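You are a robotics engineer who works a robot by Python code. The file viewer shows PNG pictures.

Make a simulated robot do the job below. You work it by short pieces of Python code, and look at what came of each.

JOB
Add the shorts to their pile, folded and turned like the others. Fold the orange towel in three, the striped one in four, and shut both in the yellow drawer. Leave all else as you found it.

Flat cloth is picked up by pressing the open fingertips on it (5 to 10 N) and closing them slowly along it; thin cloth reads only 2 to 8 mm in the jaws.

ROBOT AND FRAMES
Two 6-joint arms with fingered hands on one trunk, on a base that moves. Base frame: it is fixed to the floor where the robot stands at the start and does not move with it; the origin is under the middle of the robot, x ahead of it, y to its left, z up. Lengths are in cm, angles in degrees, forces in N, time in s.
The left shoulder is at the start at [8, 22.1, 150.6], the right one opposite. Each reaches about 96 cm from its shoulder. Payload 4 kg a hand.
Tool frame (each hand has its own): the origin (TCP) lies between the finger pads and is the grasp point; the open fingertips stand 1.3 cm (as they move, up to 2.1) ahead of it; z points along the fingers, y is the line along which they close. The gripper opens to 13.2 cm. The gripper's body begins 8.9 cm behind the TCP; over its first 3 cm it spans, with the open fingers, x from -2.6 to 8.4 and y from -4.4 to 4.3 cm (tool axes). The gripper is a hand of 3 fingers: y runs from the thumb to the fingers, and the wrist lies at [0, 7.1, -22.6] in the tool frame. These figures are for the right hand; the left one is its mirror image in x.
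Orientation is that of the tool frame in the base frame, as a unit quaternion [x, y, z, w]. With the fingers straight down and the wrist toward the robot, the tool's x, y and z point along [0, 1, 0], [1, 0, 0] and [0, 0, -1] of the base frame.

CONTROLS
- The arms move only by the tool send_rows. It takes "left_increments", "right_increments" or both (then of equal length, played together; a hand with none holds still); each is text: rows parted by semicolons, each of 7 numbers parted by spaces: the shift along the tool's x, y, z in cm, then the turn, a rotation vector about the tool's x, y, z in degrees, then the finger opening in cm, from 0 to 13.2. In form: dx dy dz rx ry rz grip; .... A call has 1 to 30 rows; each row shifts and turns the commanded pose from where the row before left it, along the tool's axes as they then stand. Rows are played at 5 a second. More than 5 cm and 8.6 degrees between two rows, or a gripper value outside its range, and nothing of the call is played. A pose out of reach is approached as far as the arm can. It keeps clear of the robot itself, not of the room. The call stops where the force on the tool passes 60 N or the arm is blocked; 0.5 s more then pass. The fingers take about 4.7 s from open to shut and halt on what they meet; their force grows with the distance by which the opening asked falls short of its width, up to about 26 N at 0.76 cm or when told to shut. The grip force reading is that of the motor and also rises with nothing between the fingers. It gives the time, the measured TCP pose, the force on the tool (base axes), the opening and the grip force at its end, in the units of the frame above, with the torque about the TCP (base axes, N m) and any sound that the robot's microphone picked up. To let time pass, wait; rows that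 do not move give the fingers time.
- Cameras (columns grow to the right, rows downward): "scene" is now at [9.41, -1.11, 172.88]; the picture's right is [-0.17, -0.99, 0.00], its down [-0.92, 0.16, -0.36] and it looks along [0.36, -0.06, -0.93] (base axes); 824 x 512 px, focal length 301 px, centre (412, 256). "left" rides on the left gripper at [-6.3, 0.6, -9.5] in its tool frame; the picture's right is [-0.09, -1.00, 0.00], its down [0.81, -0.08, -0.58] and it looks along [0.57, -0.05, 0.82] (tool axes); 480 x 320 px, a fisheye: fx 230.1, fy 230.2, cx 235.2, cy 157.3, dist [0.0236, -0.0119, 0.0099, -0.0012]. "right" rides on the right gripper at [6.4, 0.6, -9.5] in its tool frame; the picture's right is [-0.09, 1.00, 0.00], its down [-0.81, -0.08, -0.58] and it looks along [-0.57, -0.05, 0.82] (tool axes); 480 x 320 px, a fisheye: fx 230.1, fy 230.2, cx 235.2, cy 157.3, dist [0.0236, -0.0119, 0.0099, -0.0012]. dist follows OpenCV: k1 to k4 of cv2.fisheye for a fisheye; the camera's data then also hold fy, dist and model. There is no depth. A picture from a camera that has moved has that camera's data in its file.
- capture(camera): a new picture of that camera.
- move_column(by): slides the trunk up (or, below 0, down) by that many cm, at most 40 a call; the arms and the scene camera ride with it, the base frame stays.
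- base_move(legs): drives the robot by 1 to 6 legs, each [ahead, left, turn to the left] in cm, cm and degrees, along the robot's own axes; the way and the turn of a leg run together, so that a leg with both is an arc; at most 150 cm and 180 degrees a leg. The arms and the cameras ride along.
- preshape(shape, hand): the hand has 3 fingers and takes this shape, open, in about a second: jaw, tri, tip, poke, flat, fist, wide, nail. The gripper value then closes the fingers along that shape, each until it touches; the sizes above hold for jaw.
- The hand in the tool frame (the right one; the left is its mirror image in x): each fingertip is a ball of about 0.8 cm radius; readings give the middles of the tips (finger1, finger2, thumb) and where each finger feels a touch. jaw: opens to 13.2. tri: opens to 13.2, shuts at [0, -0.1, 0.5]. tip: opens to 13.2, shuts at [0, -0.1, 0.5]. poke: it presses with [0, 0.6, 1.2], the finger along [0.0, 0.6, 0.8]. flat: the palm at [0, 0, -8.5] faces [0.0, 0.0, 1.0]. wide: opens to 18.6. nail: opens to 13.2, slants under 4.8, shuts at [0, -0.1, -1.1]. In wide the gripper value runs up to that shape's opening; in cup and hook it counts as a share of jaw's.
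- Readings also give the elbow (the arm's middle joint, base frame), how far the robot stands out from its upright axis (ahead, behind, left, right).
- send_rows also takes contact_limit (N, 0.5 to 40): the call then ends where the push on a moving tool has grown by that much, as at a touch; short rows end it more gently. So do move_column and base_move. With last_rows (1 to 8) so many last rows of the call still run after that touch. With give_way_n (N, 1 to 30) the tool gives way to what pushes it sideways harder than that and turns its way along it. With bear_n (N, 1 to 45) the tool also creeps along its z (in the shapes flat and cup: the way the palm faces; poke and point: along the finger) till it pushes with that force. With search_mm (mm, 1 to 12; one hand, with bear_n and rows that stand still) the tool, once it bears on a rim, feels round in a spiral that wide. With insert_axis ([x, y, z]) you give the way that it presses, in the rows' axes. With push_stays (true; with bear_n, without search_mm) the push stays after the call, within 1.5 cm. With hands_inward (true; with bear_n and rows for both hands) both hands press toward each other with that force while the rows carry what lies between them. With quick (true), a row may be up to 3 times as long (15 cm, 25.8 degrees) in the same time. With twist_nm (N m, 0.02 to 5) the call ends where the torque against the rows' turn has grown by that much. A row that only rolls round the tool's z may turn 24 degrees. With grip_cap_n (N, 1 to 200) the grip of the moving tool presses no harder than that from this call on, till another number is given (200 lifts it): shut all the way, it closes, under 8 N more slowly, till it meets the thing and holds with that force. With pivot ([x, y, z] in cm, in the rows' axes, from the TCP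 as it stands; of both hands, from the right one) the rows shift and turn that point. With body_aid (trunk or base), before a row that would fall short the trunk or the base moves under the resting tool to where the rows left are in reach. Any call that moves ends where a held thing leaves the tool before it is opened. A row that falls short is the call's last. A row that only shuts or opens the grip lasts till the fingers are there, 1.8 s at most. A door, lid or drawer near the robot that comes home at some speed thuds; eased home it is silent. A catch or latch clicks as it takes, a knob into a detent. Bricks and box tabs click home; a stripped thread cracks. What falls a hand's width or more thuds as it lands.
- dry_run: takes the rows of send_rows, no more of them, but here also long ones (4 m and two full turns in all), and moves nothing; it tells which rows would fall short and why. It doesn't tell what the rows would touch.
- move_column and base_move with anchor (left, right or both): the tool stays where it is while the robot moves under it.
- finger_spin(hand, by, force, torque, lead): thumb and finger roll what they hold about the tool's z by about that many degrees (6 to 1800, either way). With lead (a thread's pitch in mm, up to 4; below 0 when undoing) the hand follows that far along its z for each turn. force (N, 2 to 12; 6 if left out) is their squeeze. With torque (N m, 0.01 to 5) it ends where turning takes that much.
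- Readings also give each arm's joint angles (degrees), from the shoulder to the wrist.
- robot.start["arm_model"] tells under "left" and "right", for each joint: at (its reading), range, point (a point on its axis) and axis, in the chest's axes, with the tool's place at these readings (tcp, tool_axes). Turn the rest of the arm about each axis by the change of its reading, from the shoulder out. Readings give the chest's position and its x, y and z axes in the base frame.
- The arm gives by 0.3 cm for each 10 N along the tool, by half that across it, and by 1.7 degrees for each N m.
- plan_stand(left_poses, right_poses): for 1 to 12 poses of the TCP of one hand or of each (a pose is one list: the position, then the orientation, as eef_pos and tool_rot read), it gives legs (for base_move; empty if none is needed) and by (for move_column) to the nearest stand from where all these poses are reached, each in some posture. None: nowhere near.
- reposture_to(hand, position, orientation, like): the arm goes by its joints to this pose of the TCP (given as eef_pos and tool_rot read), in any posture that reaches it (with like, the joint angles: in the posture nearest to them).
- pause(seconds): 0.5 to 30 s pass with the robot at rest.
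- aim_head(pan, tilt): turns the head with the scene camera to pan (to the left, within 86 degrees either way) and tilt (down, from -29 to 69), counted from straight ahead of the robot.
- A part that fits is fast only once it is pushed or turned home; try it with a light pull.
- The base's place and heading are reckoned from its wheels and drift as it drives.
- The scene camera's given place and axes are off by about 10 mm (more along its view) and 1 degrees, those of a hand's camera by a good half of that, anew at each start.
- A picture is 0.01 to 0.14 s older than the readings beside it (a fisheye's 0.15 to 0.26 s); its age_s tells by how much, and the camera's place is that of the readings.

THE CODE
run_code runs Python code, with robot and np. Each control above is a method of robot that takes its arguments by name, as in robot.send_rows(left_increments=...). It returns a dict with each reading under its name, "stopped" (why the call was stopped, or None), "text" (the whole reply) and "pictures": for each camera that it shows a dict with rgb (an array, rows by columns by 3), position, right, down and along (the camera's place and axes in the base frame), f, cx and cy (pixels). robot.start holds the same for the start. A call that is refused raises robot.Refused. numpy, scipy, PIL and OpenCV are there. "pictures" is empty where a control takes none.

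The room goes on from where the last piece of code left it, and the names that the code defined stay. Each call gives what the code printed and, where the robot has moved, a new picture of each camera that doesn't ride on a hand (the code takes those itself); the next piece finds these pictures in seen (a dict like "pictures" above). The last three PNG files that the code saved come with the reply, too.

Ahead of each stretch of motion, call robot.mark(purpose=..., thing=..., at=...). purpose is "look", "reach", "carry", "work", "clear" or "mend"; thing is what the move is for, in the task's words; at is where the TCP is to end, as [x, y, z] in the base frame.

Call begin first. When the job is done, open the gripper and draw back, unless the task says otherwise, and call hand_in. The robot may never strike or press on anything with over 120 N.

Request:
begin()

```text
The code runs in /workdir/runs/start0.
time_s: 0.0
left_eef_pos: [40.31, 10.06, 78.12]
left_tool_rot: [0.708, 0.707, 0.0, 0.0]
left_contact_force: [0.0, 0.0, 0.0]
left_ft_torque: [0.0, 0.0, 0.0]
left_grip_width: 13.18
left_finger_force: 0.1
left_shape: jaw
left_fingertips: [[-1.16, 7.47, 0.56], [1.16, 7.4, 0.5], [0.05, -7.48, 0.41]]
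left_joint angles: [-17.0, 8.4, 0.0, 65.3, 11.6, -111.9, 17.5]
left_elbow: [16.8, 19.4, 113.99]
right_eef_pos: [42.33, -24.85, 78.1]
right_tool_rot: [0.707, 0.707, 0.0, -0.001]
right_contact_force: [0.0, 0.0, 0.0]
right_ft_torque: [0.0, 0.0, 0.0]
right_grip_width: 13.18
right_finger_force: 0.1
right_shape: jaw
right_fingertips: [[1.18, 7.4, 0.49], [-1.18, 7.41, 0.45], [0.0, -7.51, 0.47]]
right_joint angles: [3.8, 9.0, 0.0, 64.5, -2.7, -113.4, -4.0]
right_elbow: [17.59, -22.7, 114.1]
trunk travel left (down, up): [-75.8, 8.2]
robot x, y, heading: [0.26, 0.32, -0.4]
stands out: [55.0, 29.0, 31.0, 30.0]
chest position: [0.31, -0.05, 150.57]
chest axes: [[1.0, 0.0, -0.0021], [0.0, 1.0, 0.0003], [0.0021, -0.0003, 1.0]]
head pan, tilt: [-9.8, 68.7]
at 0 s; pictures: scene
```

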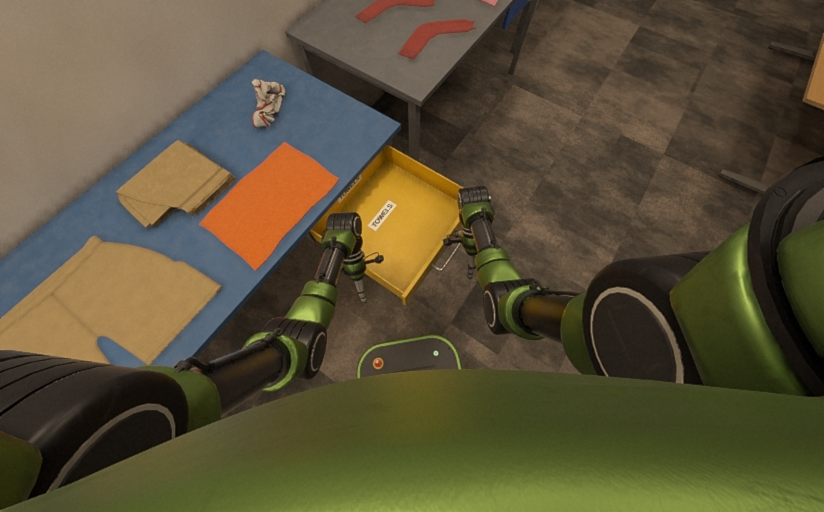

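```python
import json, os
from PIL import Image
s=robot.start
for k,v in s.items():
    if k not in('pictures','text'): print(k, v)
print(s['pictures'].keys())
for k,p in s['pictures'].items():
    print({a:b for a,b in p.items() if a!='rgb'})
p=s['pictures']['scene']
Image.fromarray(p['rgb']).resize((1648,1024),Image.LANCZOS).save('s0.png')
print([m for m in dir(robot) if not m.startswith('_')])
for c in('left','right'):
    r=robot.capture(camera=c)
    Image.fromarray(r['pictures'][c]['rgb']).resize((960,640),Image.LANCZOS).save(c+'0.png')
    print({a:b for a,b in r['pictures'][c].items() if a!='rgb'})
```

```text
stopped None
time_s 0.0
left_eef_pos [40.31, 10.06, 78.12]
left_tool_rot [0.708, 0.707, 0.0, 0.0]
left_contact_force [0.0, 0.0, 0.0]
left_ft_torque [0.0, 0.0, 0.0]
left_grip_width 13.18
left_finger_force 0.1
left_shape jaw
left_fingertips [[-1.16, 7.47, 0.56], [1.16, 7.4, 0.5], [0.05, -7.48, 0.41]]
left_joint angles [-17.0, 8.4, 0.0, 65.3, 11.6, -111.9, 17.5]
left_elbow [16.8, 19.4, 113.99]
right_eef_pos [42.33, -24.85, 78.1]
right_tool_rot [0.707, 0.707, 0.0, -0.001]
right_contact_force [0.0, 0.0, 0.0]
right_ft_torque [0.0, 0.0, 0.0]
right_grip_width 13.18
right_finger_force 0.1
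right_shape jaw
right_fingertips [[1.18, 7.4, 0.49], [-1.18, 7.41, 0.45], [0.0, -7.51, 0.47]]
right_joint angles [3.8, 9.0, 0.0, 64.5, -2.7, -113.4, -4.0]
right_elbow [17.59, -22.7, 114.1]
trunk travel left (down, up) [-75.8, 8.2]
robot x, y, heading [0.26, 0.32, -0.4]
stands out [55.0, 29.0, 31.0, 30.0]
chest position [0.31, -0.05, 150.57]
chest axes [[1.0, 0.0, -0.0021], [0.0, 1.0, 0.0003], [0.0021, -0.0003, 1.0]]
head pan, tilt [-9.8, 68.7]
arm_model {'left': {'at': [-17.03, 8.39, 0.0, 65.27, 11.64, -111.93, 17.54], 'range': [[-107.0, 107.0], [-66.0, 124.0], [0.0, 0.0], [2.0, 147.0], [-164.0, 164.0], [-115.0, 115.0], [-172.0, 172.0]], 'point': [[7.66, 22.14, 10.38], [7.69, 22.13, 0.02], [9.28, 21.65, -11.1], [16.58, 19.42, -36.5], [25.62, 16.65, -43.2], [46.97, 10.12, -49.7], [42.49, 10.12, -55.07]], 'axis': [[-0.0021, 0.0003, 1.0], [-0.2928, -0.9562, -0.0003], [0.0, 0.0, 0.0], [-0.2928, -0.9562, -0.0003], [-0.9182, 0.2811, 0.2792], [-0.2329, -0.9531, 0.1935], [0.6402, -0.0005, 0.7682]], 'slides': [False, False, False, False, False, False, False], 'tcp': [39.98, 10.11, -72.28], 'tool_axes': [[0.0014, 1.0, -0.0006], [1.0, -0.0014, 0.0034], [0.0034, -0.0006, -1.0]]}, 'right': {'at': [3.82, 8.97, 0.0, 64.51, -2.66, -113.35, -4.04], 'range': [[-107.0, 107.0], [-66.0, 124.0], [0.0, 0.0], [2.0, 147.0], [-164.0, 164.0], [-115.0, 115.0], [-172.0, 172.0]], 'point': [[7.66, -22.03, 10.4], [7.69, -22.03, 0.04], [9.46, -22.15, -11.07], [17.34, -22.69, -36.39], [26.75, -23.32, -43.12], [49.01, -24.8, -49.68], [44.52, -24.81, -55.06]], 'axis': [[0.0021, -0.0003, -1.0], [-0.0667, -0.9978, 0.0002], [0.0, 0.0, 0.0], [-0.0667, -0.9978, 0.0002], [0.9572, -0.064, -0.2822], [-0.0535, -0.9976, 0.0448], [-0.6406, -0.0001, -0.7679]], 'slides': [False, False, False, False, False, False, False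], 'tcp': [42.0, -24.8, -72.27], 'tool_axes': [[-0.0006, 1.0, 0.0004], [1.0, 0.0006, 0.0029], [0.0029, 0.0004, -1.0]]}}
dict_keys(['scene', 'right', 'left'])
{'position': array([  9.41,  -1.11, 172.88]), 'right': array([-0.1704, -0.9854,  0.    ]), 'down': array([-0.919 ,  0.1589, -0.3609]), 'along': array([ 0.3556, -0.0615, -0.9326]), 'f': 301.3, 'cx': 412.0, 'cy': 256.0, 'age_s': 0.123}
{'position': array([ 42.91, -18.6 ,  87.58]), 'right': array([ 9.958e-01, -9.230e-02, -6.000e-04]), 'down': array([-0.0752, -0.8153,  0.5741]), 'along': array([-0.0535, -0.5716, -0.8188]), 'f': 230.1, 'cx': 235.2, 'cy': 157.3, 'fy': 230.2, 'dist': array([ 0.0236, -0.0119,  0.0099, -0.0012]), 'model': 'fisheye', 'age_s': 0.175}
{'position': array([40.72,  3.66, 87.56]), 'right': array([-9.958e-01, -9.090e-02, -2.000e-04]), 'down': array([-0.0744,  0.8145,  0.5754]), 'along': array([-0.0521,  0.573 , -0.8179]), 'f': 230.1, 'cx': 235.2, 'cy': 157.3, 'fy': 230.2, 'dist': array([ 0.0236, -0.0119,  0.0099, -0.0012]), 'model': 'fisheye', 'age_s': 0.184}
['Refused', 'start']
{'position': array([40.72,  3.66, 87.56]), 'right': array([-9.958e-01, -9.090e-02, -2.000e-04]), 'down': array([-0.0744,  0.8145,  0.5754]), 'along': array([-0.0521,  0.573 , -0.8179]), 'f': 230.1, 'cx': 235.2, 'cy': 157.3, 'fy': 230.2, 'dist': array([ 0.0236, -0.0119,  0.0099, -0.0012]), 'model': 'fisheye', 'age_s': 0.184}
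{'position': array([ 42.91, -18.6 ,  87.58]), 'right': array([ 9.958e-01, -9.230e-02, -6.000e-04]), 'down': array([-0.0752, -0.8153,  0.5741]), 'along': array([-0.0535, -0.5716, -0.8188]), 'f': 230.1, 'cx': 235.2, 'cy': 157.3, 'fy': 230.2, 'dist': array([ 0.0236, -0.0119,  0.0099, -0.0012]), 'model': 'fisheye', 'age_s': 0.175}
at 0 s; pictures: s0.png, left0.png, right0.png
```

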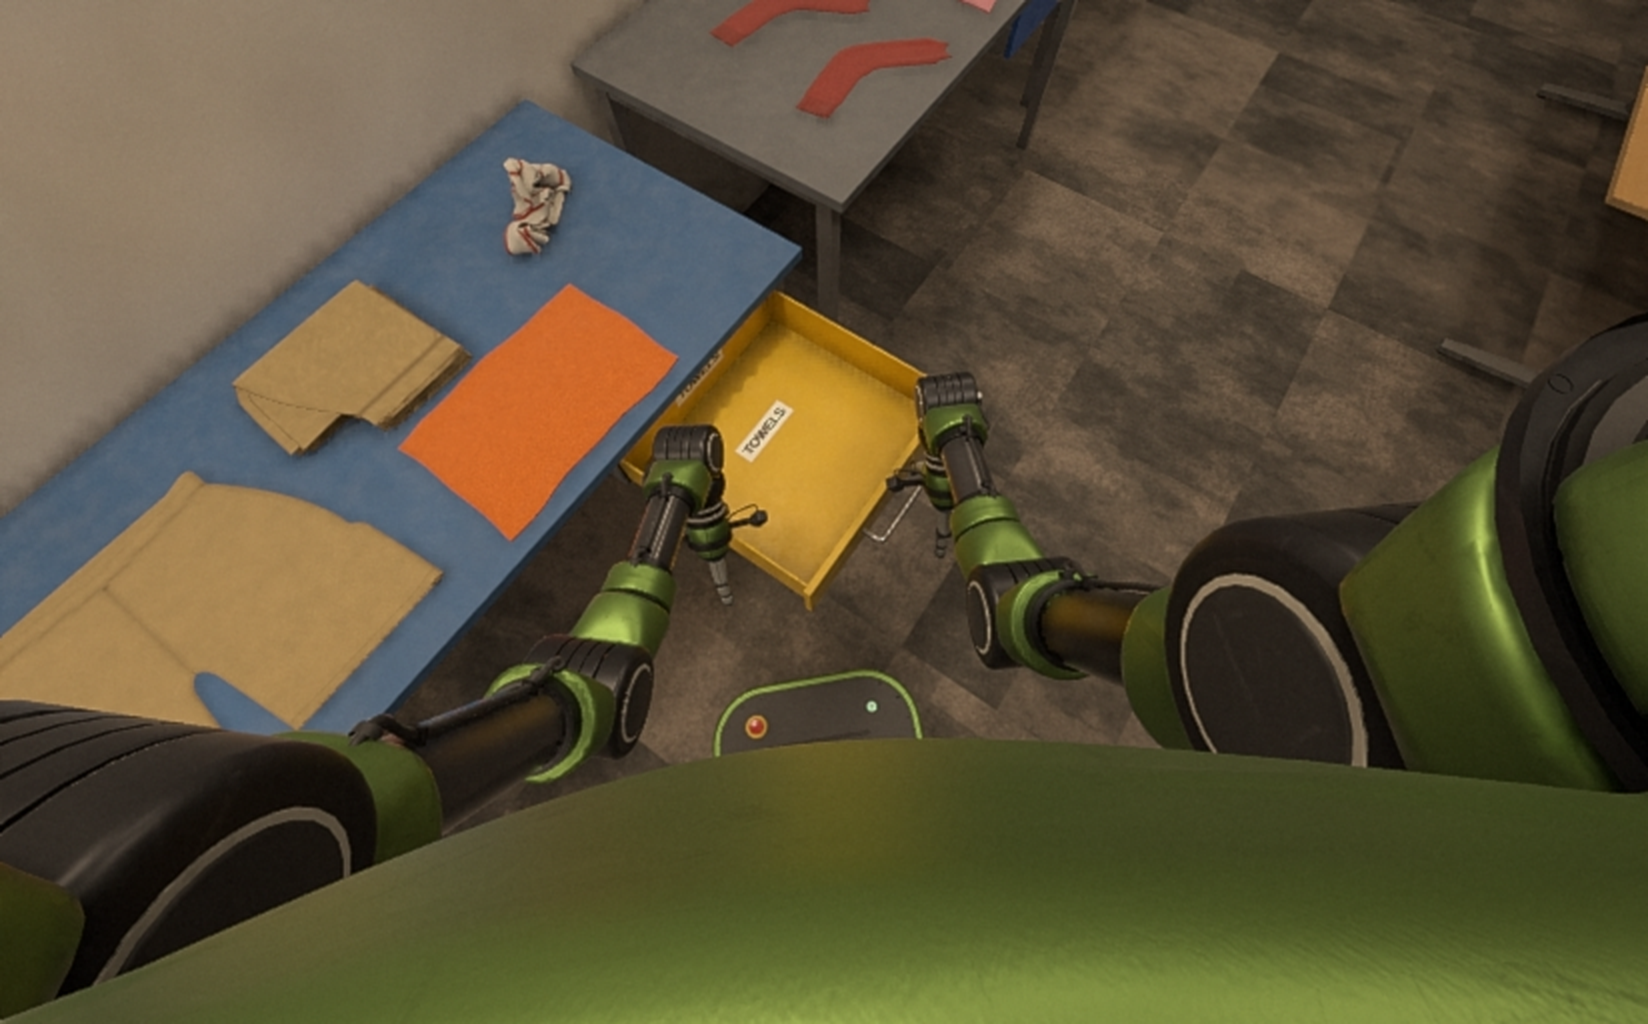

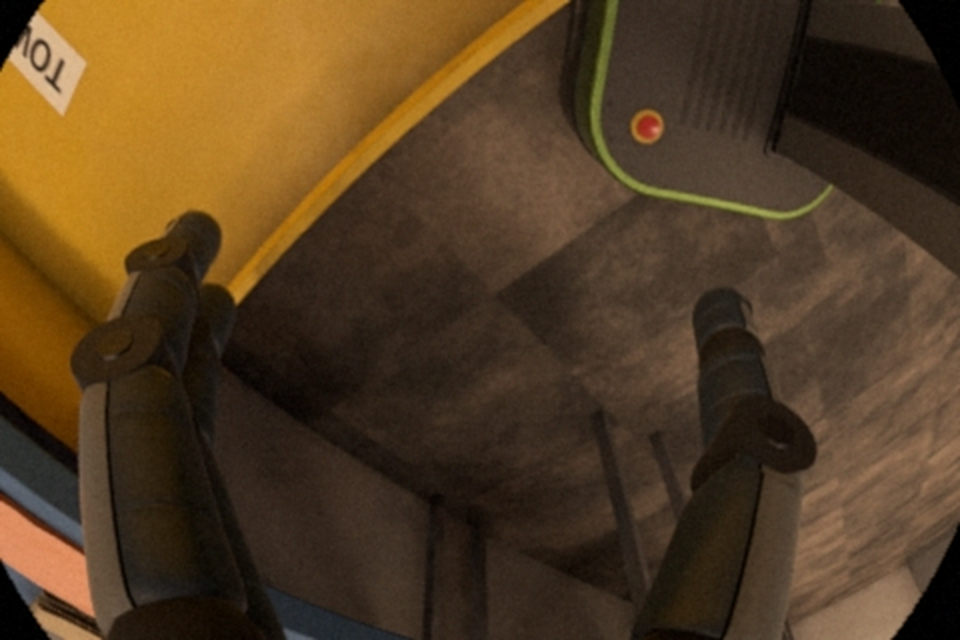

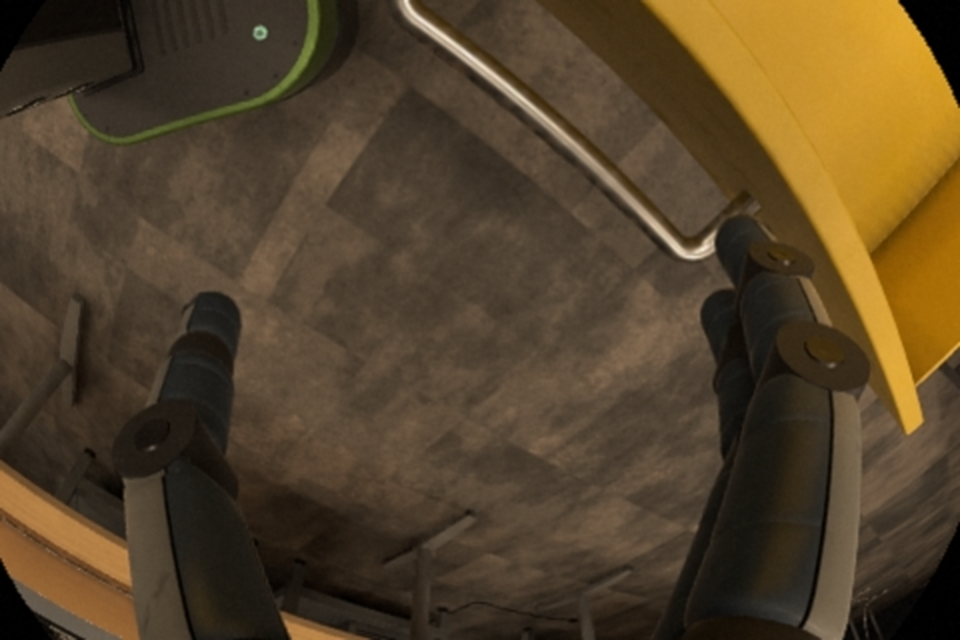

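```python
import cv2
from scipy.spatial.transform import Rotation as R
S0=robot.start['pictures']['scene']; L0=robot.start['pictures']['left']; R0=robot.start['pictures']['right']
def ray(p,u,v):
    if p.get('model')=='fisheye':
        K=np.array([[p['f'],0,p['cx']],[0,p['fy'],p['cy']],[0,0,1]])
        x=(u-p['cx'])/p['f']; y=(v-p['cy'])/p['fy']; rd=np.hypot(x,y); th=rd; k=p['dist']
        for _ in range(20):
            f=th*(1+k[0]*th**2+k[1]*th**4+k[2]*th**6+k[3]*th**8)-rd
            df=1+3*k[0]*th**2+5*k[1]*th**4+7*k[2]*th**6+9*k[3]*th**8
            th-=f/df
        d=np.array([np.sin(th)*x/max(rd,1e-9),np.sin(th)*y/max(rd,1e-9),np.cos(th)])
    else:
        d=np.array([(u-p['cx'])/p['f'],(v-p['cy'])/p['f'],1.])
    w=d[0]*np.array(p['right'])+d[1]*np.array(p['down'])+d[2]*np.array(p['along'])
    return w/np.linalg.norm(w)
def hit(p,u,v,z):
    d=ray(p,u,v); o=np.array(p['position']); return o+d*(z-o[2])/d[2]
def proj(p,X):
    X=np.asarray(X,float); d=X-np.array(p['position'])
    x=d@np.array(p['right']); y=d@np.array(p['down']); z=d@np.array(p['along'])
    if p.get('model')=='fisheye':
        r=np.hypot(x,y); th=np.arctan2(r,z); k=p['dist']
        td=th*(1+k[0]*th**2+k[1]*th**4+k[2]*th**6+k[3]*th**8)
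        return np.stack([p['cx']+p['f']*td*x/np.maximum(r,1e-9),p['cy']+p['fy']*td*y/np.maximum(r,1e-9)],-1)
    return np.stack([p['cx']+p['f']*x/z,p['cy']+p['f']*y/z],-1)
def tri(obs):
    A=np.zeros((3,3));b=np.zeros(3)
    for p,u,v in obs:
        d=ray(p,u,v);M=np.eye(3)-np.outer(d,d);A+=M;b+=M@np.array(p['position'])
    X=np.linalg.solve(A,b)
    return X,[np.round(proj(p,X)-[u,v],1) for p,u,v in obs]
def save(p,name,sc=2,box=None):
    im=Image.fromarray(p['rgb'])
    if box: im=im.crop(box)
    im.resize((int(im.width*sc),int(im.height*sc)),Image.LANCZOS).save(name)
def cap(c): return robot.capture(camera=c)['pictures'][c]
robot.mark(purpose='look',thing='the table with the shorts and towels',at=[40.3,10.1,78.1])
r=robot.aim_head(pan=52,tilt=50)
print(r['text'])
S1=cap('scene'); save(S1,'s1.png')
```

```text
time_s: 1.7
left_eef_pos: [40.29, 10.05, 78.16]
left_tool_rot: [0.708, 0.707, -0.001, -0.001]
left_contact_force: [-0.2, 0.2, -0.1]
left_ft_torque: [-0.02, -0.02, 0.01]
left_grip_width: 13.18
left_finger_force: 0.0
left_shape: jaw
left_fingertips: [[-1.16, 7.47, 0.56], [1.16, 7.4, 0.5], [0.05, -7.48, 0.41]]
left_joint angles: [-17.0, 8.4, 0.0, 65.3, 11.7, -112.0, 17.6]
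left_elbow: [16.8, 19.4, 113.99]
right_eef_pos: [42.32, -24.86, 78.13]
right_tool_rot: [0.707, 0.707, 0.0, -0.001]
right_contact_force: [0.0, -0.1, 0.1]
right_ft_torque: [0.01, -0.01, 0.0]
right_grip_width: 13.18
right_finger_force: 0.1
right_shape: jaw
right_fingertips: [[1.18, 7.4, 0.49], [-1.18, 7.41, 0.45], [0.0, -7.51, 0.47]]
right_joint angles: [3.8, 9.0, 0.0, 64.5, -2.7, -113.4, -4.1]
right_elbow: [17.59, -22.7, 114.1]
trunk travel left (down, up): [-75.8, 8.2]
robot x, y, heading: [0.26, 0.32, -0.4]
stands out: [55.0, 29.0, 31.0, 30.0]
chest position: [0.32, -0.05, 150.57]
chest axes: [[1.0, 0.0, -0.0021], [0.0, 1.0, 0.0003], [0.0021, -0.0003, 1.0]]
head pan, tilt: [52.0, 50.1]
at 2 s; pictures: scene, s1.png
```

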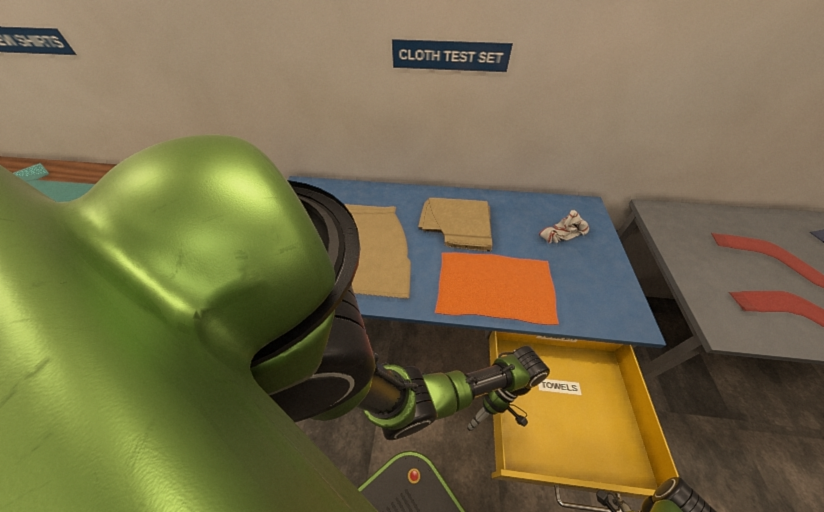

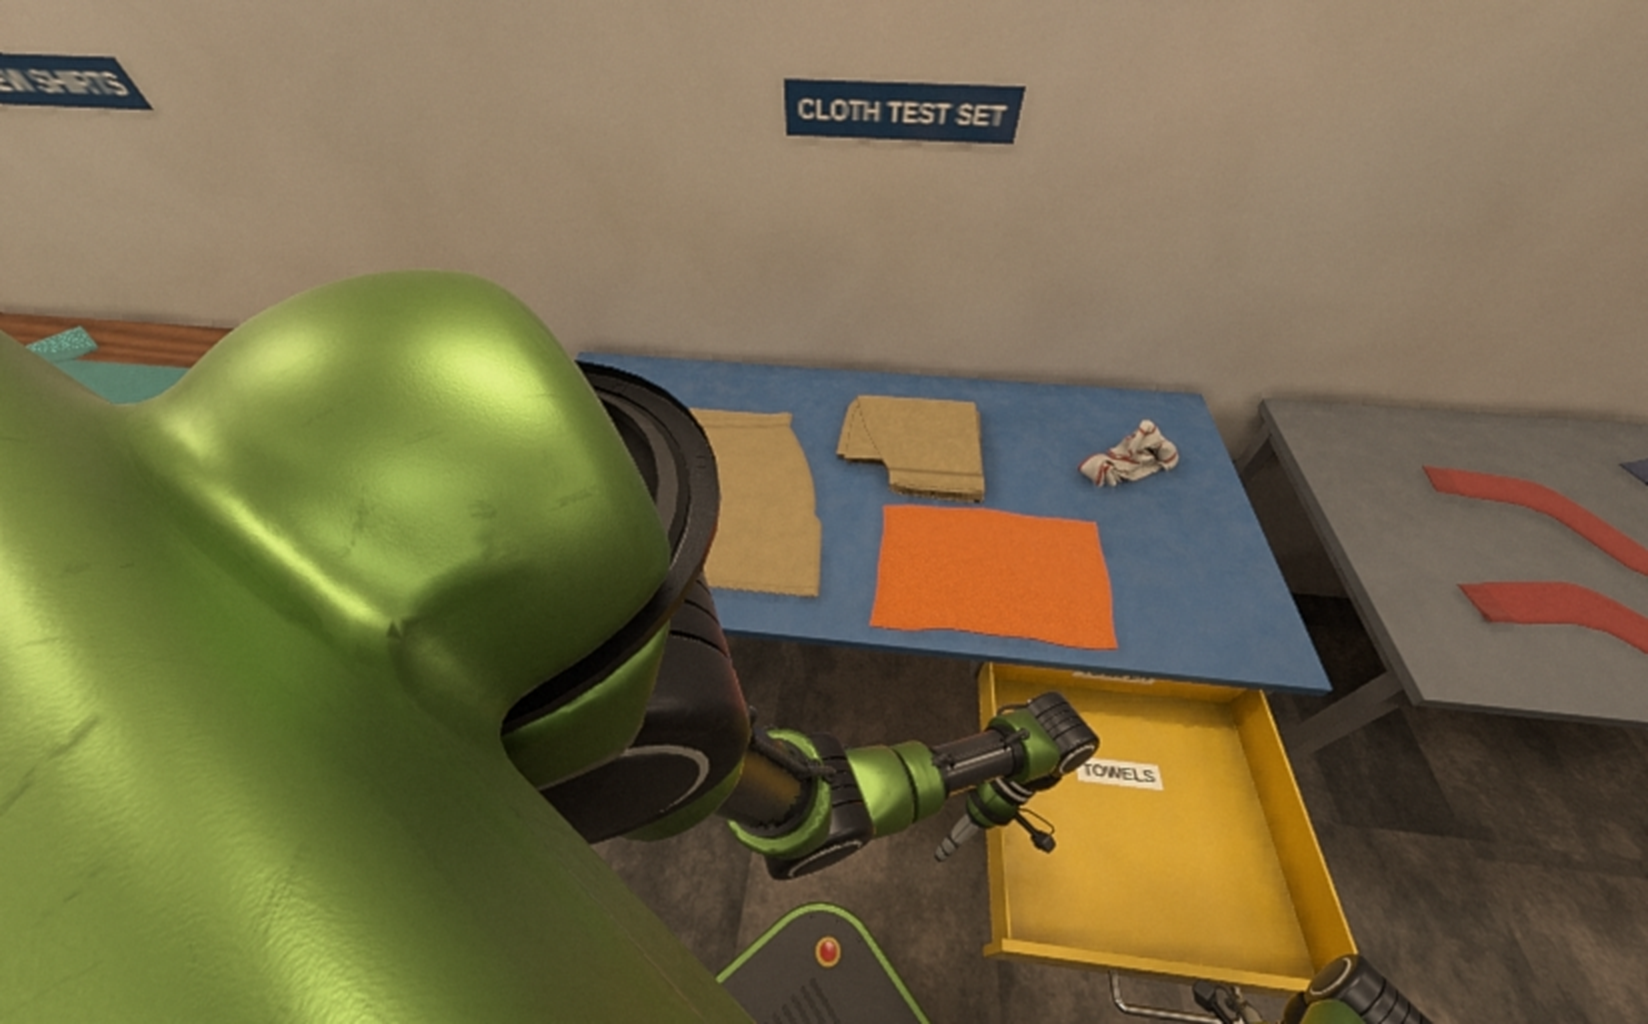

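```python
print({a:b for a,b in S1.items() if a!='rgb'})
h=lambda u,v:(u/2-0.25,v/2-0.25)
pts={'tabFR':((802,249),(1331,690)),'tabBR':((526,99),(1200,394)),
'or1':((570,284),(1096,522)),'or2':((678,357),(1117,648)),'or3':((511,540),(871,626)),'or4':((399,449),(885,505)),
'sh':((441,573),(817,596)),'drFL':((809,596),(986,947))}
for k,(a,b) in pts.items():
    print(k,tri([(S0,*h(*a)),(S1,*h(*b))]))
# label corner in left cam
print('label',tri([(S0,*h(751,461)),(L0,*h(64,115))]))
print('label',tri([(S0,*h(736,452)),(L0,*h(87,65))]))
print('label',tri([(S0,*h(751,461)),(L0,*h(87,65))]))
print('label',tri([(S0,*h(736,452)),(L0,*h(64,115))]))
print('handle',tri([(S0,*h(881,540)),(R0,*h(403,12)),(S1,*h(1117,1005))]))
print('front right top',tri([(S1,*h(1353,953)),(R0,*h(915,428))]))
save(S0,'a.png',5,(290,130,500,320)); save(S1,'b.png',5,(460,310,700,512))
```

```text
{'position': array([  8.7 ,   6.76, 175.31]), 'right': array([ 0.788 , -0.6157, -0.0018]), 'down': array([-0.4737, -0.6044, -0.6406]), 'along': array([ 0.3933,  0.5056, -0.7679]), 'f': 301.3, 'cx': 412.0, 'cy': 256.0, 'age_s': 0.115}
tabFR (array([ 99.8406275 , -12.18726938,  80.57475031]), [array([-0.1,  1.1]), array([ 1.3, -0.6])])
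tabBR (array([163.18398311,  44.6653452 ,  74.09200872]), [array([0. , 0.9]), array([ 0.7, -0.5])])
or1 (array([102.61701908,  34.37356427,  76.94670274]), [array([0. , 0.7]), array([ 0.5, -0.4])])
or2 (array([78.9818571 , 14.08025774, 80.12624748]), [array([-0. ,  1.1]), array([ 1. , -0.6])])
or3 (array([48.05225751, 43.44345066, 80.60897822]), [array([0. , 1.4]), array([ 1. , -0.7])])
or4 (array([71.31224222, 65.74147522, 76.00488532]), [array([0. , 0.3]), array([ 0.2, -0.2])])
sh (array([44.32559897, 54.25121522, 80.61343859]), [array([-0. ,  1.5]), array([ 1. , -0.7])])
drFL (array([33.38456131, -2.18300644, 65.99963991]), [array([-0.7,  3.8]), array([ 4.3, -1.8])])
label (array([62.00564001,  5.28357818, 68.22039553]), [array([-2.9,  0.9]), array([ -3. , -10.2])])
label (array([69.62174175,  5.89261835, 58.1645139 ]), [array([3.8, 0.1]), array([-0.5, 10.4])])
label (array([65.14603076,  4.31226001, 62.37821179]), [array([ 0.3, -0. ]), array([0. , 0.8])])
label (array([67.29013045,  7.14402409, 63.16363366]), [array([-0.1,  0. ]), array([-0. , -0.1])])
handle (array([ 40.86850815, -17.08008571,  70.03922254]), [array([0.7, 2. ]), array([ 3.2, -7.3]), array([2.5, 0.2])])
front right top (array([ 65.08362023, -32.27543619,  78.30826963]), [array([ 4.6, 10.9]), array([ 16.5, -13.9])])
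at 2 s; pictures: a.png, b.png
```

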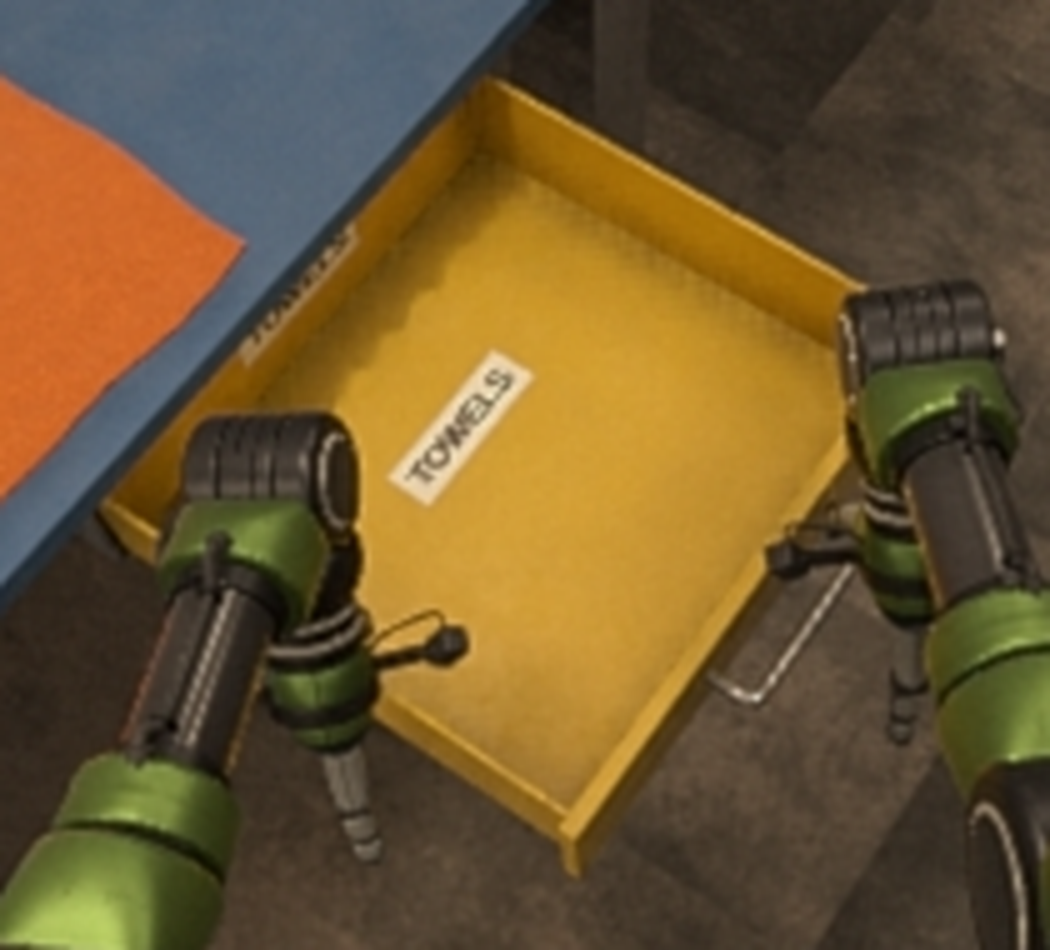

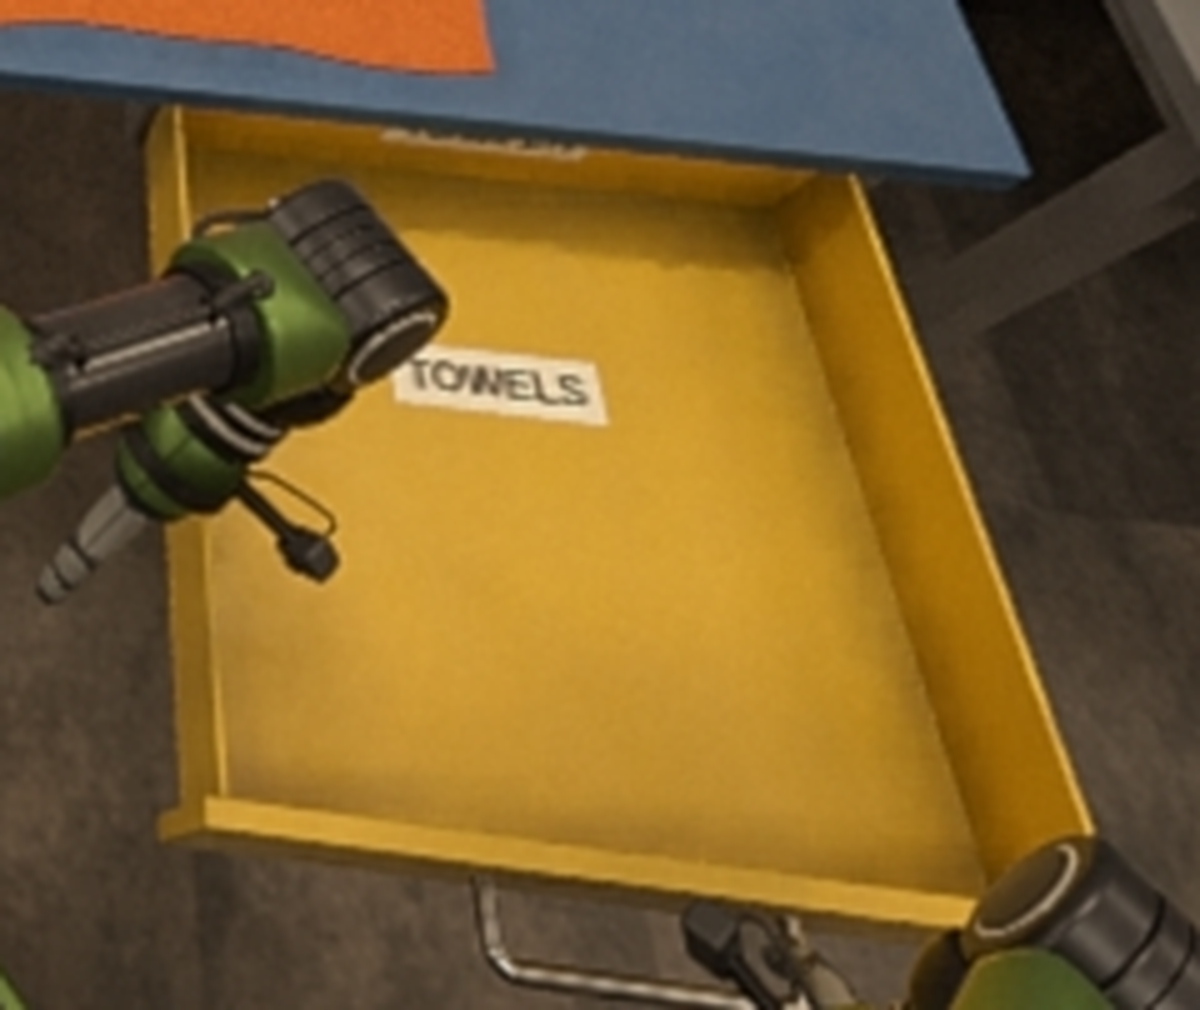

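```python
ZT=78.
a=hit(S0,*h(802,249),ZT); b=hit(S0,*h(380,706),ZT); c=hit(S0,*h(526,99),ZT)
print(a,b,c,np.degrees(np.arctan2(*(a-b)[1::-1])),np.degrees(np.arctan2(*(c-a)[1::-1])))
a1=hit(S1,*h(1331,690),ZT); b1=hit(S1,*h(725,629),ZT); c1=hit(S1,*h(1200,394),ZT); d1=hit(S1,*h(580,352),ZT)
print(a1,b1,c1,d1,np.degrees(np.arctan2(*(a1-b1)[1::-1])),np.degrees(np.arctan2(*(c1-a1)[1::-1])),np.degrees(np.arctan2(*(c1-d1)[1::-1])))
TH=np.radians(43.5)   # heading that faces the table
O=np.array([101.5,-12.3])
def setframe(th,o):
    global TH,O,EU,EV
    TH=th;O=np.array(o);EV=np.array([np.cos(th),np.sin(th)]);EU=np.array([np.sin(th),-np.cos(th)])
setframe(TH,O)
def W(u,v,z): 
    xy=O+u*EU+v*EV; return np.array([xy[0],xy[1],z])
def T(X):
    d=np.asarray(X)[:2]-O; return np.array([d@EU,d@EV,X[2] if len(X)>2 else 0])
def ortho(p,name,z=None,box=(-180,30,-70,90),sc=7,step=10,marks=[]):
    z=ZT if z is None else z
    u0,u1,v0,v1=box
    us=u0+(np.arange(int((u1-u0)*sc))+.5)/sc; vs=v1-(np.arange(int((v1-v0)*sc))+.5)/sc
    U,V=np.meshgrid(us,vs)
    X=np.stack([O[0]+U*EU[0]+V*EV[0],O[1]+U*EU[1]+V*EV[1],np.full_like(U,z)],-1)
    px=proj(p,X).astype(np.float32)
    front=((X-np.array(p['position']))@np.array(p['along']))>0
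    im=cv2.remap(p['rgb'],px[...,0],px[...,1],cv2.INTER_CUBIC); im[~front]=0
    raw=im.copy()
    if step:
        ov=im.copy()
        for u in np.arange(np.ceil(u0/step)*step,u1,step):
            x=int((u-u0)*sc); cv2.line(ov,(x,0),(x,im.shape[0]),(255,255,255),1)
        for v in np.arange(np.ceil(v0/step)*step,v1,step):
            y=int((v1-v)*sc); cv2.line(ov,(0,y),(im.shape[1],y),(255,255,255),1)
        im=cv2.addWeighted(im,0.75,ov,0.25,0)
        for u in np.arange(np.ceil(u0/step)*step,u1,step):
            cv2.putText(im,'%g'%u,(int((u-u0)*sc)+2,12),0,0.42,(255,255,0),1)
        for v in np.arange(np.ceil(v0/step)*step,v1,step):
            cv2.putText(im,'%g'%v,(2,int((v1-v)*sc)-2),0,0.42,(255,255,0),1)
    for m in marks:
        cv2.circle(im,(int((m[0]-u0)*sc),int((v1-m[1])*sc)),4,(255,0,255),-1)
    if name: Image.fromarray(im).save(name)
    return raw
ortho(S0,'a.png');ortho(S1,'b.png')
print(T([0,0,0]),T([40.3,10,78]),T([42.3,-24.8,78]))
```

```text
[102.94621034 -12.64436311  78.        ] [26.25915951 63.7178532  78.        ] [157.71275706  42.88205502  78.        ] -44.87839458762473 45.394737196831464
[101.74381529 -12.53135571  78.        ] [27.43253133 60.29337468 78.        ] [156.6182297   43.19791363  78.        ] [ 41.28249536 156.24383737  78.        ] -44.42114547200687 45.44282977834058 -44.425557689994754
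[-78.7900942  -65.15873738   0.        ] [-58.30314851 -29.04260447  78.        ] [-31.68341124 -51.54659496  78.        ]
at 2 s; pictures: a.png, b.png
```

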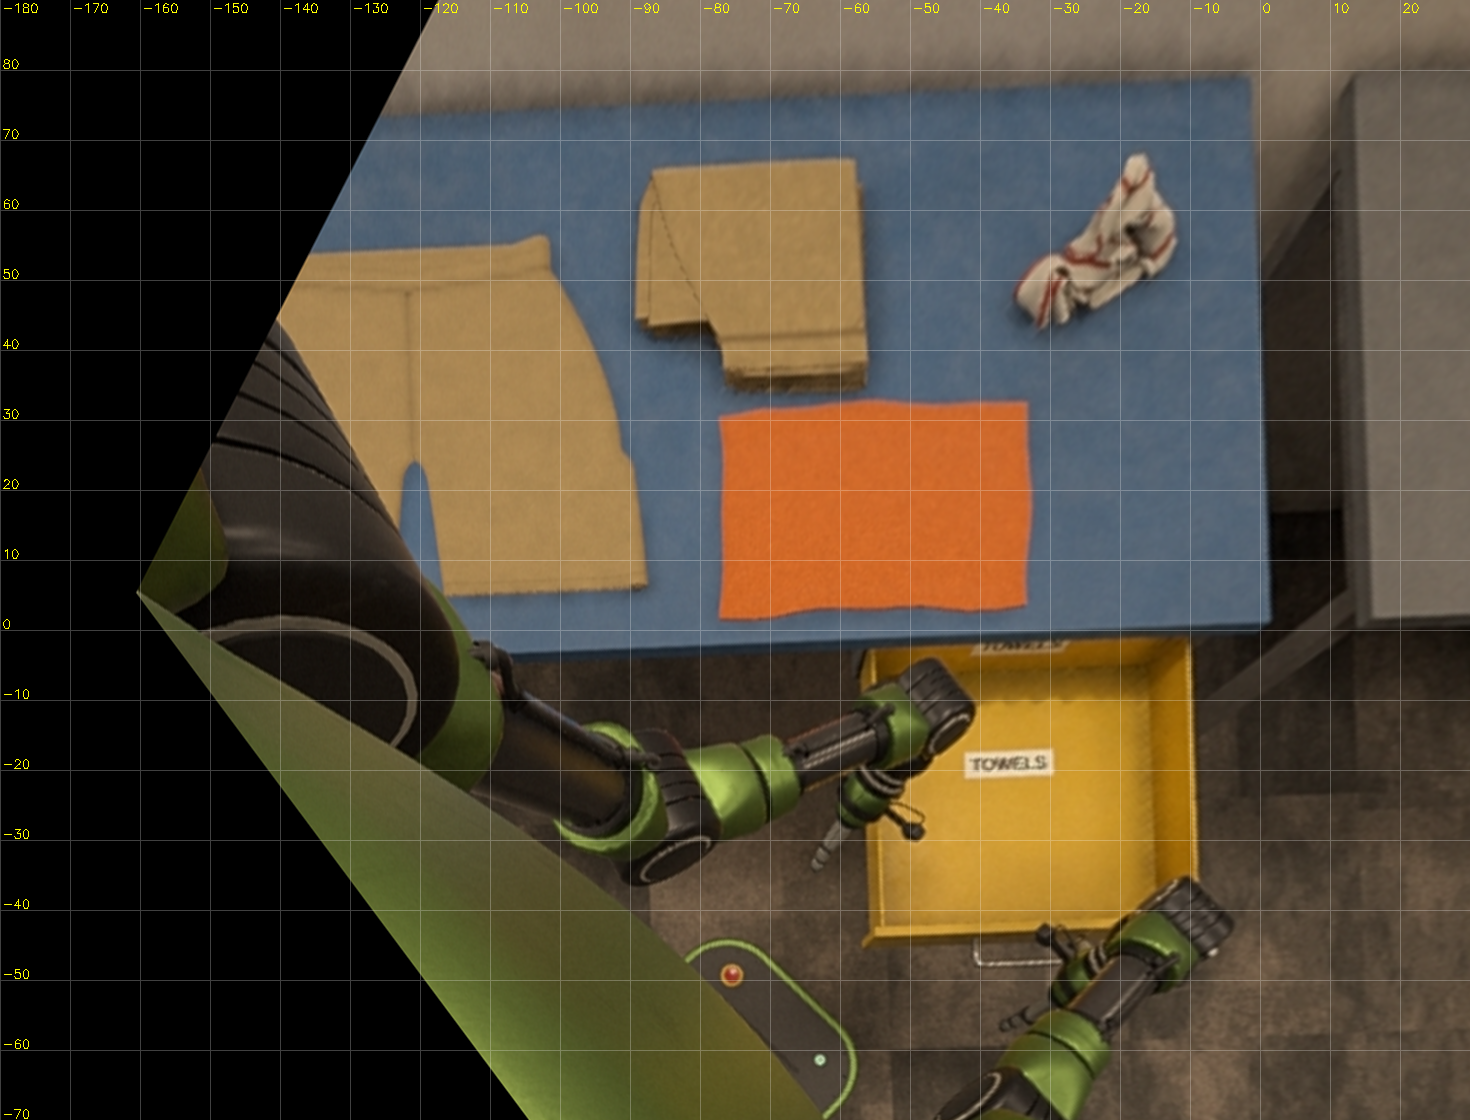

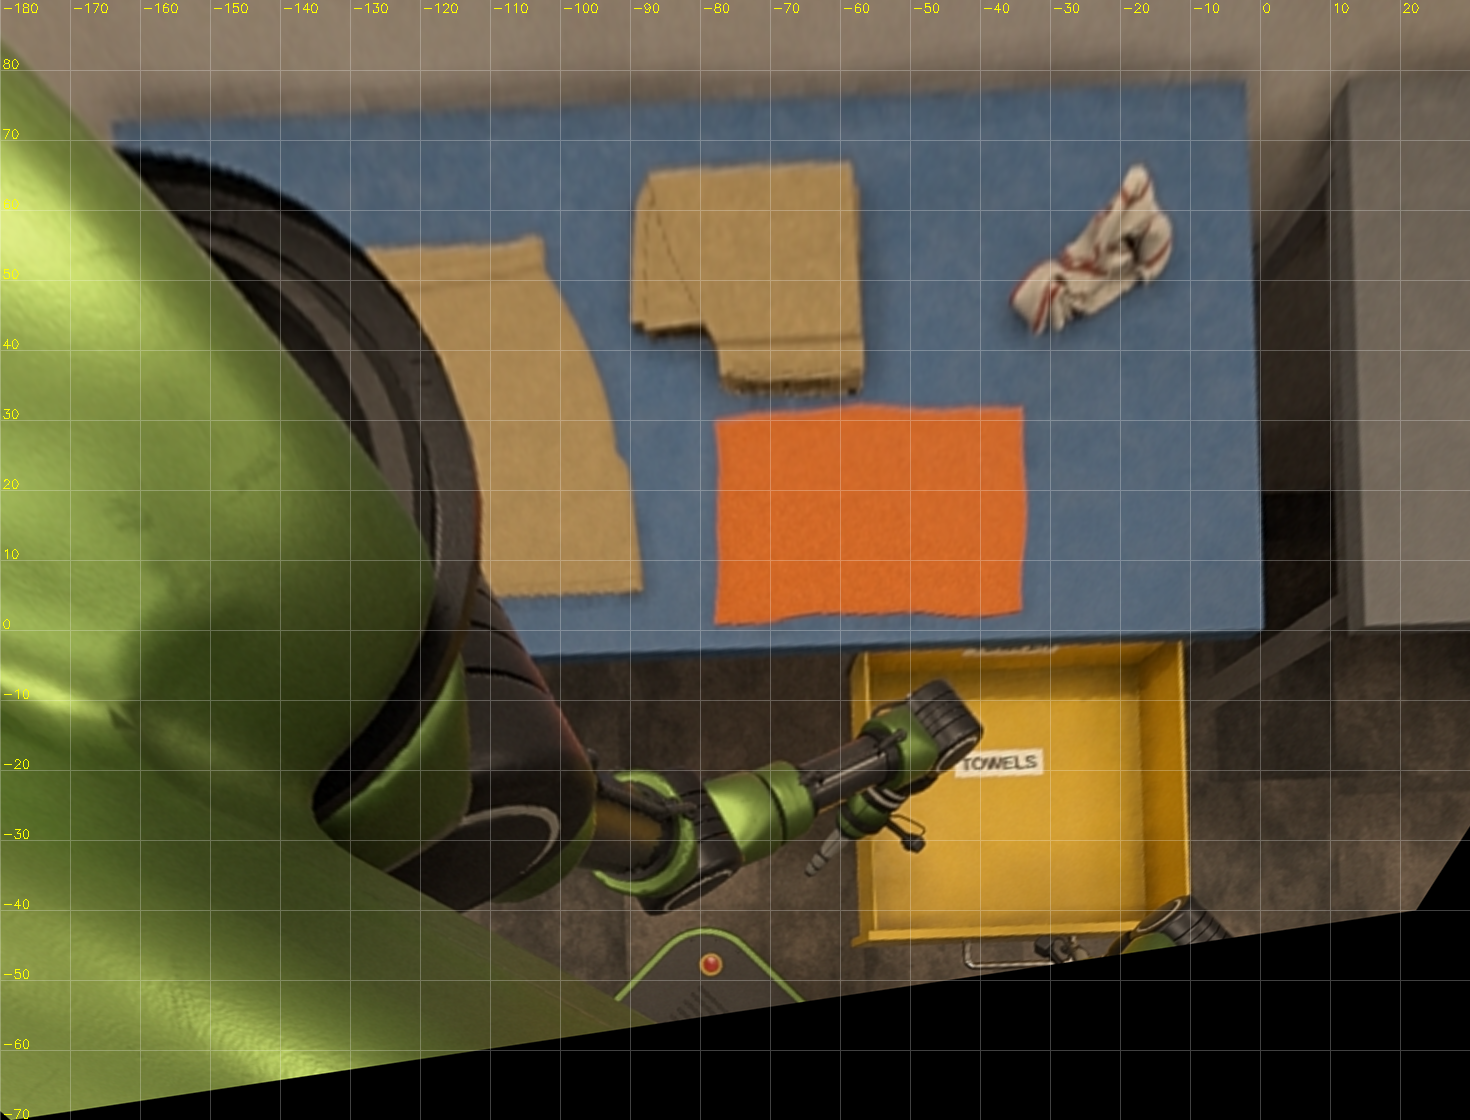

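```python
setframe(np.radians(45.4),[102.2,-12.5])
AM=robot.start['arm_model']
IDX=[0,1,3,4,5,6]
def rotm(a,t):
    K=np.array([[0,-a[2],a[1]],[a[2],0,-a[0]],[-a[1],a[0],0]]);return np.eye(3)+np.sin(t)*K+(1-np.cos(t))*K@K
MD={}
for hnd in('left','right'):
    m=AM[hnd]
    ax=np.array(m['axis'])[IDX]; ax/=np.linalg.norm(ax,axis=1)[:,None]
    MD[hnd]=dict(q0=np.array(m['at'])[IDX],rg=np.array(m['range'])[IDX],pt=np.array(m['point'])[IDX],ax=ax,tcp=np.array(m['tcp']),Rt=R.from_matrix(np.array(m['tool_axes']).T).as_matrix())
def fk(hnd,q):
    m=MD[hnd];Rm=np.eye(3);t=np.zeros(3);P=[];A=[]
    for i in range(6):
        P.append(Rm@m['pt'][i]+t);A.append(Rm@m['ax'][i])
        Ri=rotm(m['ax'][i],np.radians(q[i]-m['q0'][i]))
        t=t+Rm@(m['pt'][i]-Ri@m['pt'][i]);Rm=Rm@Ri
    return Rm@m['tcp']+t,Rm@m['Rt'],np.array(P),np.array(A)
def ik1(hnd,p,Rt,q,it=60):
    m=MD[hnd];q=np.array(q,float)
    for _ in range(it):
        x,Rm,P,A=fk(hnd,q)
        e=np.r_[p-x,25*R.from_matrix(Rt@Rm.T).as_rotvec()]
        if np.linalg.norm(e)<0.03: return q,0.
        J=np.r_[np.cross(A,x-P).T,25*A.T]
        dq=np.degrees(J.T@np.linalg.solve(J@J.T+1.0*np.eye(6),e))
        dq*=min(1,25/np.abs(dq).max())
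        q=np.clip(q+dq,m['rg'][:,0]+1,m['rg'][:,1]-1)
    return q,np.linalg.norm(e)
for hnd in MD:
    m=MD[hnd];print(np.linalg.norm(m['pt'][1]-m['pt'][2]),np.linalg.norm(m['pt'][2]-m['pt'][4]),np.linalg.norm(m['pt'][4]-m['tcp']), m['Rt'].T@m['ax'][5], m['Rt'].T@(m['pt'][4]-m['tcp']))
# base features
print('estop',tri([(S0,*h(756,727)),(L0,*h(648,127)),(S1,*h(828,951))]))
print('led',tri([(S0,*h(872,706)),(R0,*h(260,33))]))
zb=tri([(S0,*h(872,706)),(R0,*h(260,33))])[0][2]
for nm,p,uv in(('colFL',L0,(770,152)),('colFR',R0,(140,72)),('edge',L0,(595,100)),('edge',L0,(640,190)),('edge',L0,(790,217)),('edge',R0,(312,30)),('edge',R0,(120,141)),('front',S0,(820,680))):
    print(nm,hit(p,*h(*uv),zb))
save(L0,'a.png',4,(260,0,480,160));save(R0,'b.png',4,(0,0,220,160))
```

```text
37.68403640800704 34.41340000639286 23.63718680384787 [-6.21615348e-05  6.42812564e-01 -7.66023501e-01] [ 6.29888407e-03  7.06671971e+00 -2.25561085e+01]
37.692214050119155 34.410247020328114 23.65265735599279 [-2.17602827e-05 -6.42811779e-01  7.66024162e-01] [ 4.80625949e-03  7.07548268e+00 -2.25695751e+01]
estop (array([15.51287779, 13.67715641, 26.01841671]), [array([0.2, 1.2]), array([-0.9,  2.1]), array([1.7, 0.8])])
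led (array([ 15.87976189, -13.64622526,  26.88057063]), [array([0.6, 0.1]), array([ 0.1, -1. ])])
colFL [-5.19222667 12.24009044 26.88057063]
colFR [ -4.93673449 -13.641306    26.88057063]
edge [23.85570463 10.56432719 26.88057063]
edge [14.72331767 22.15526181 26.88057063]
edge [-13.60162947  21.76218412  26.88057063]
edge [ 22.97388945 -15.24229229  26.88057063]
edge [-12.72358598 -22.7717686   26.88057063]
front [23.74613369 -2.51967965 26.88057063]
at 2 s; pictures: a.png, b.png
```

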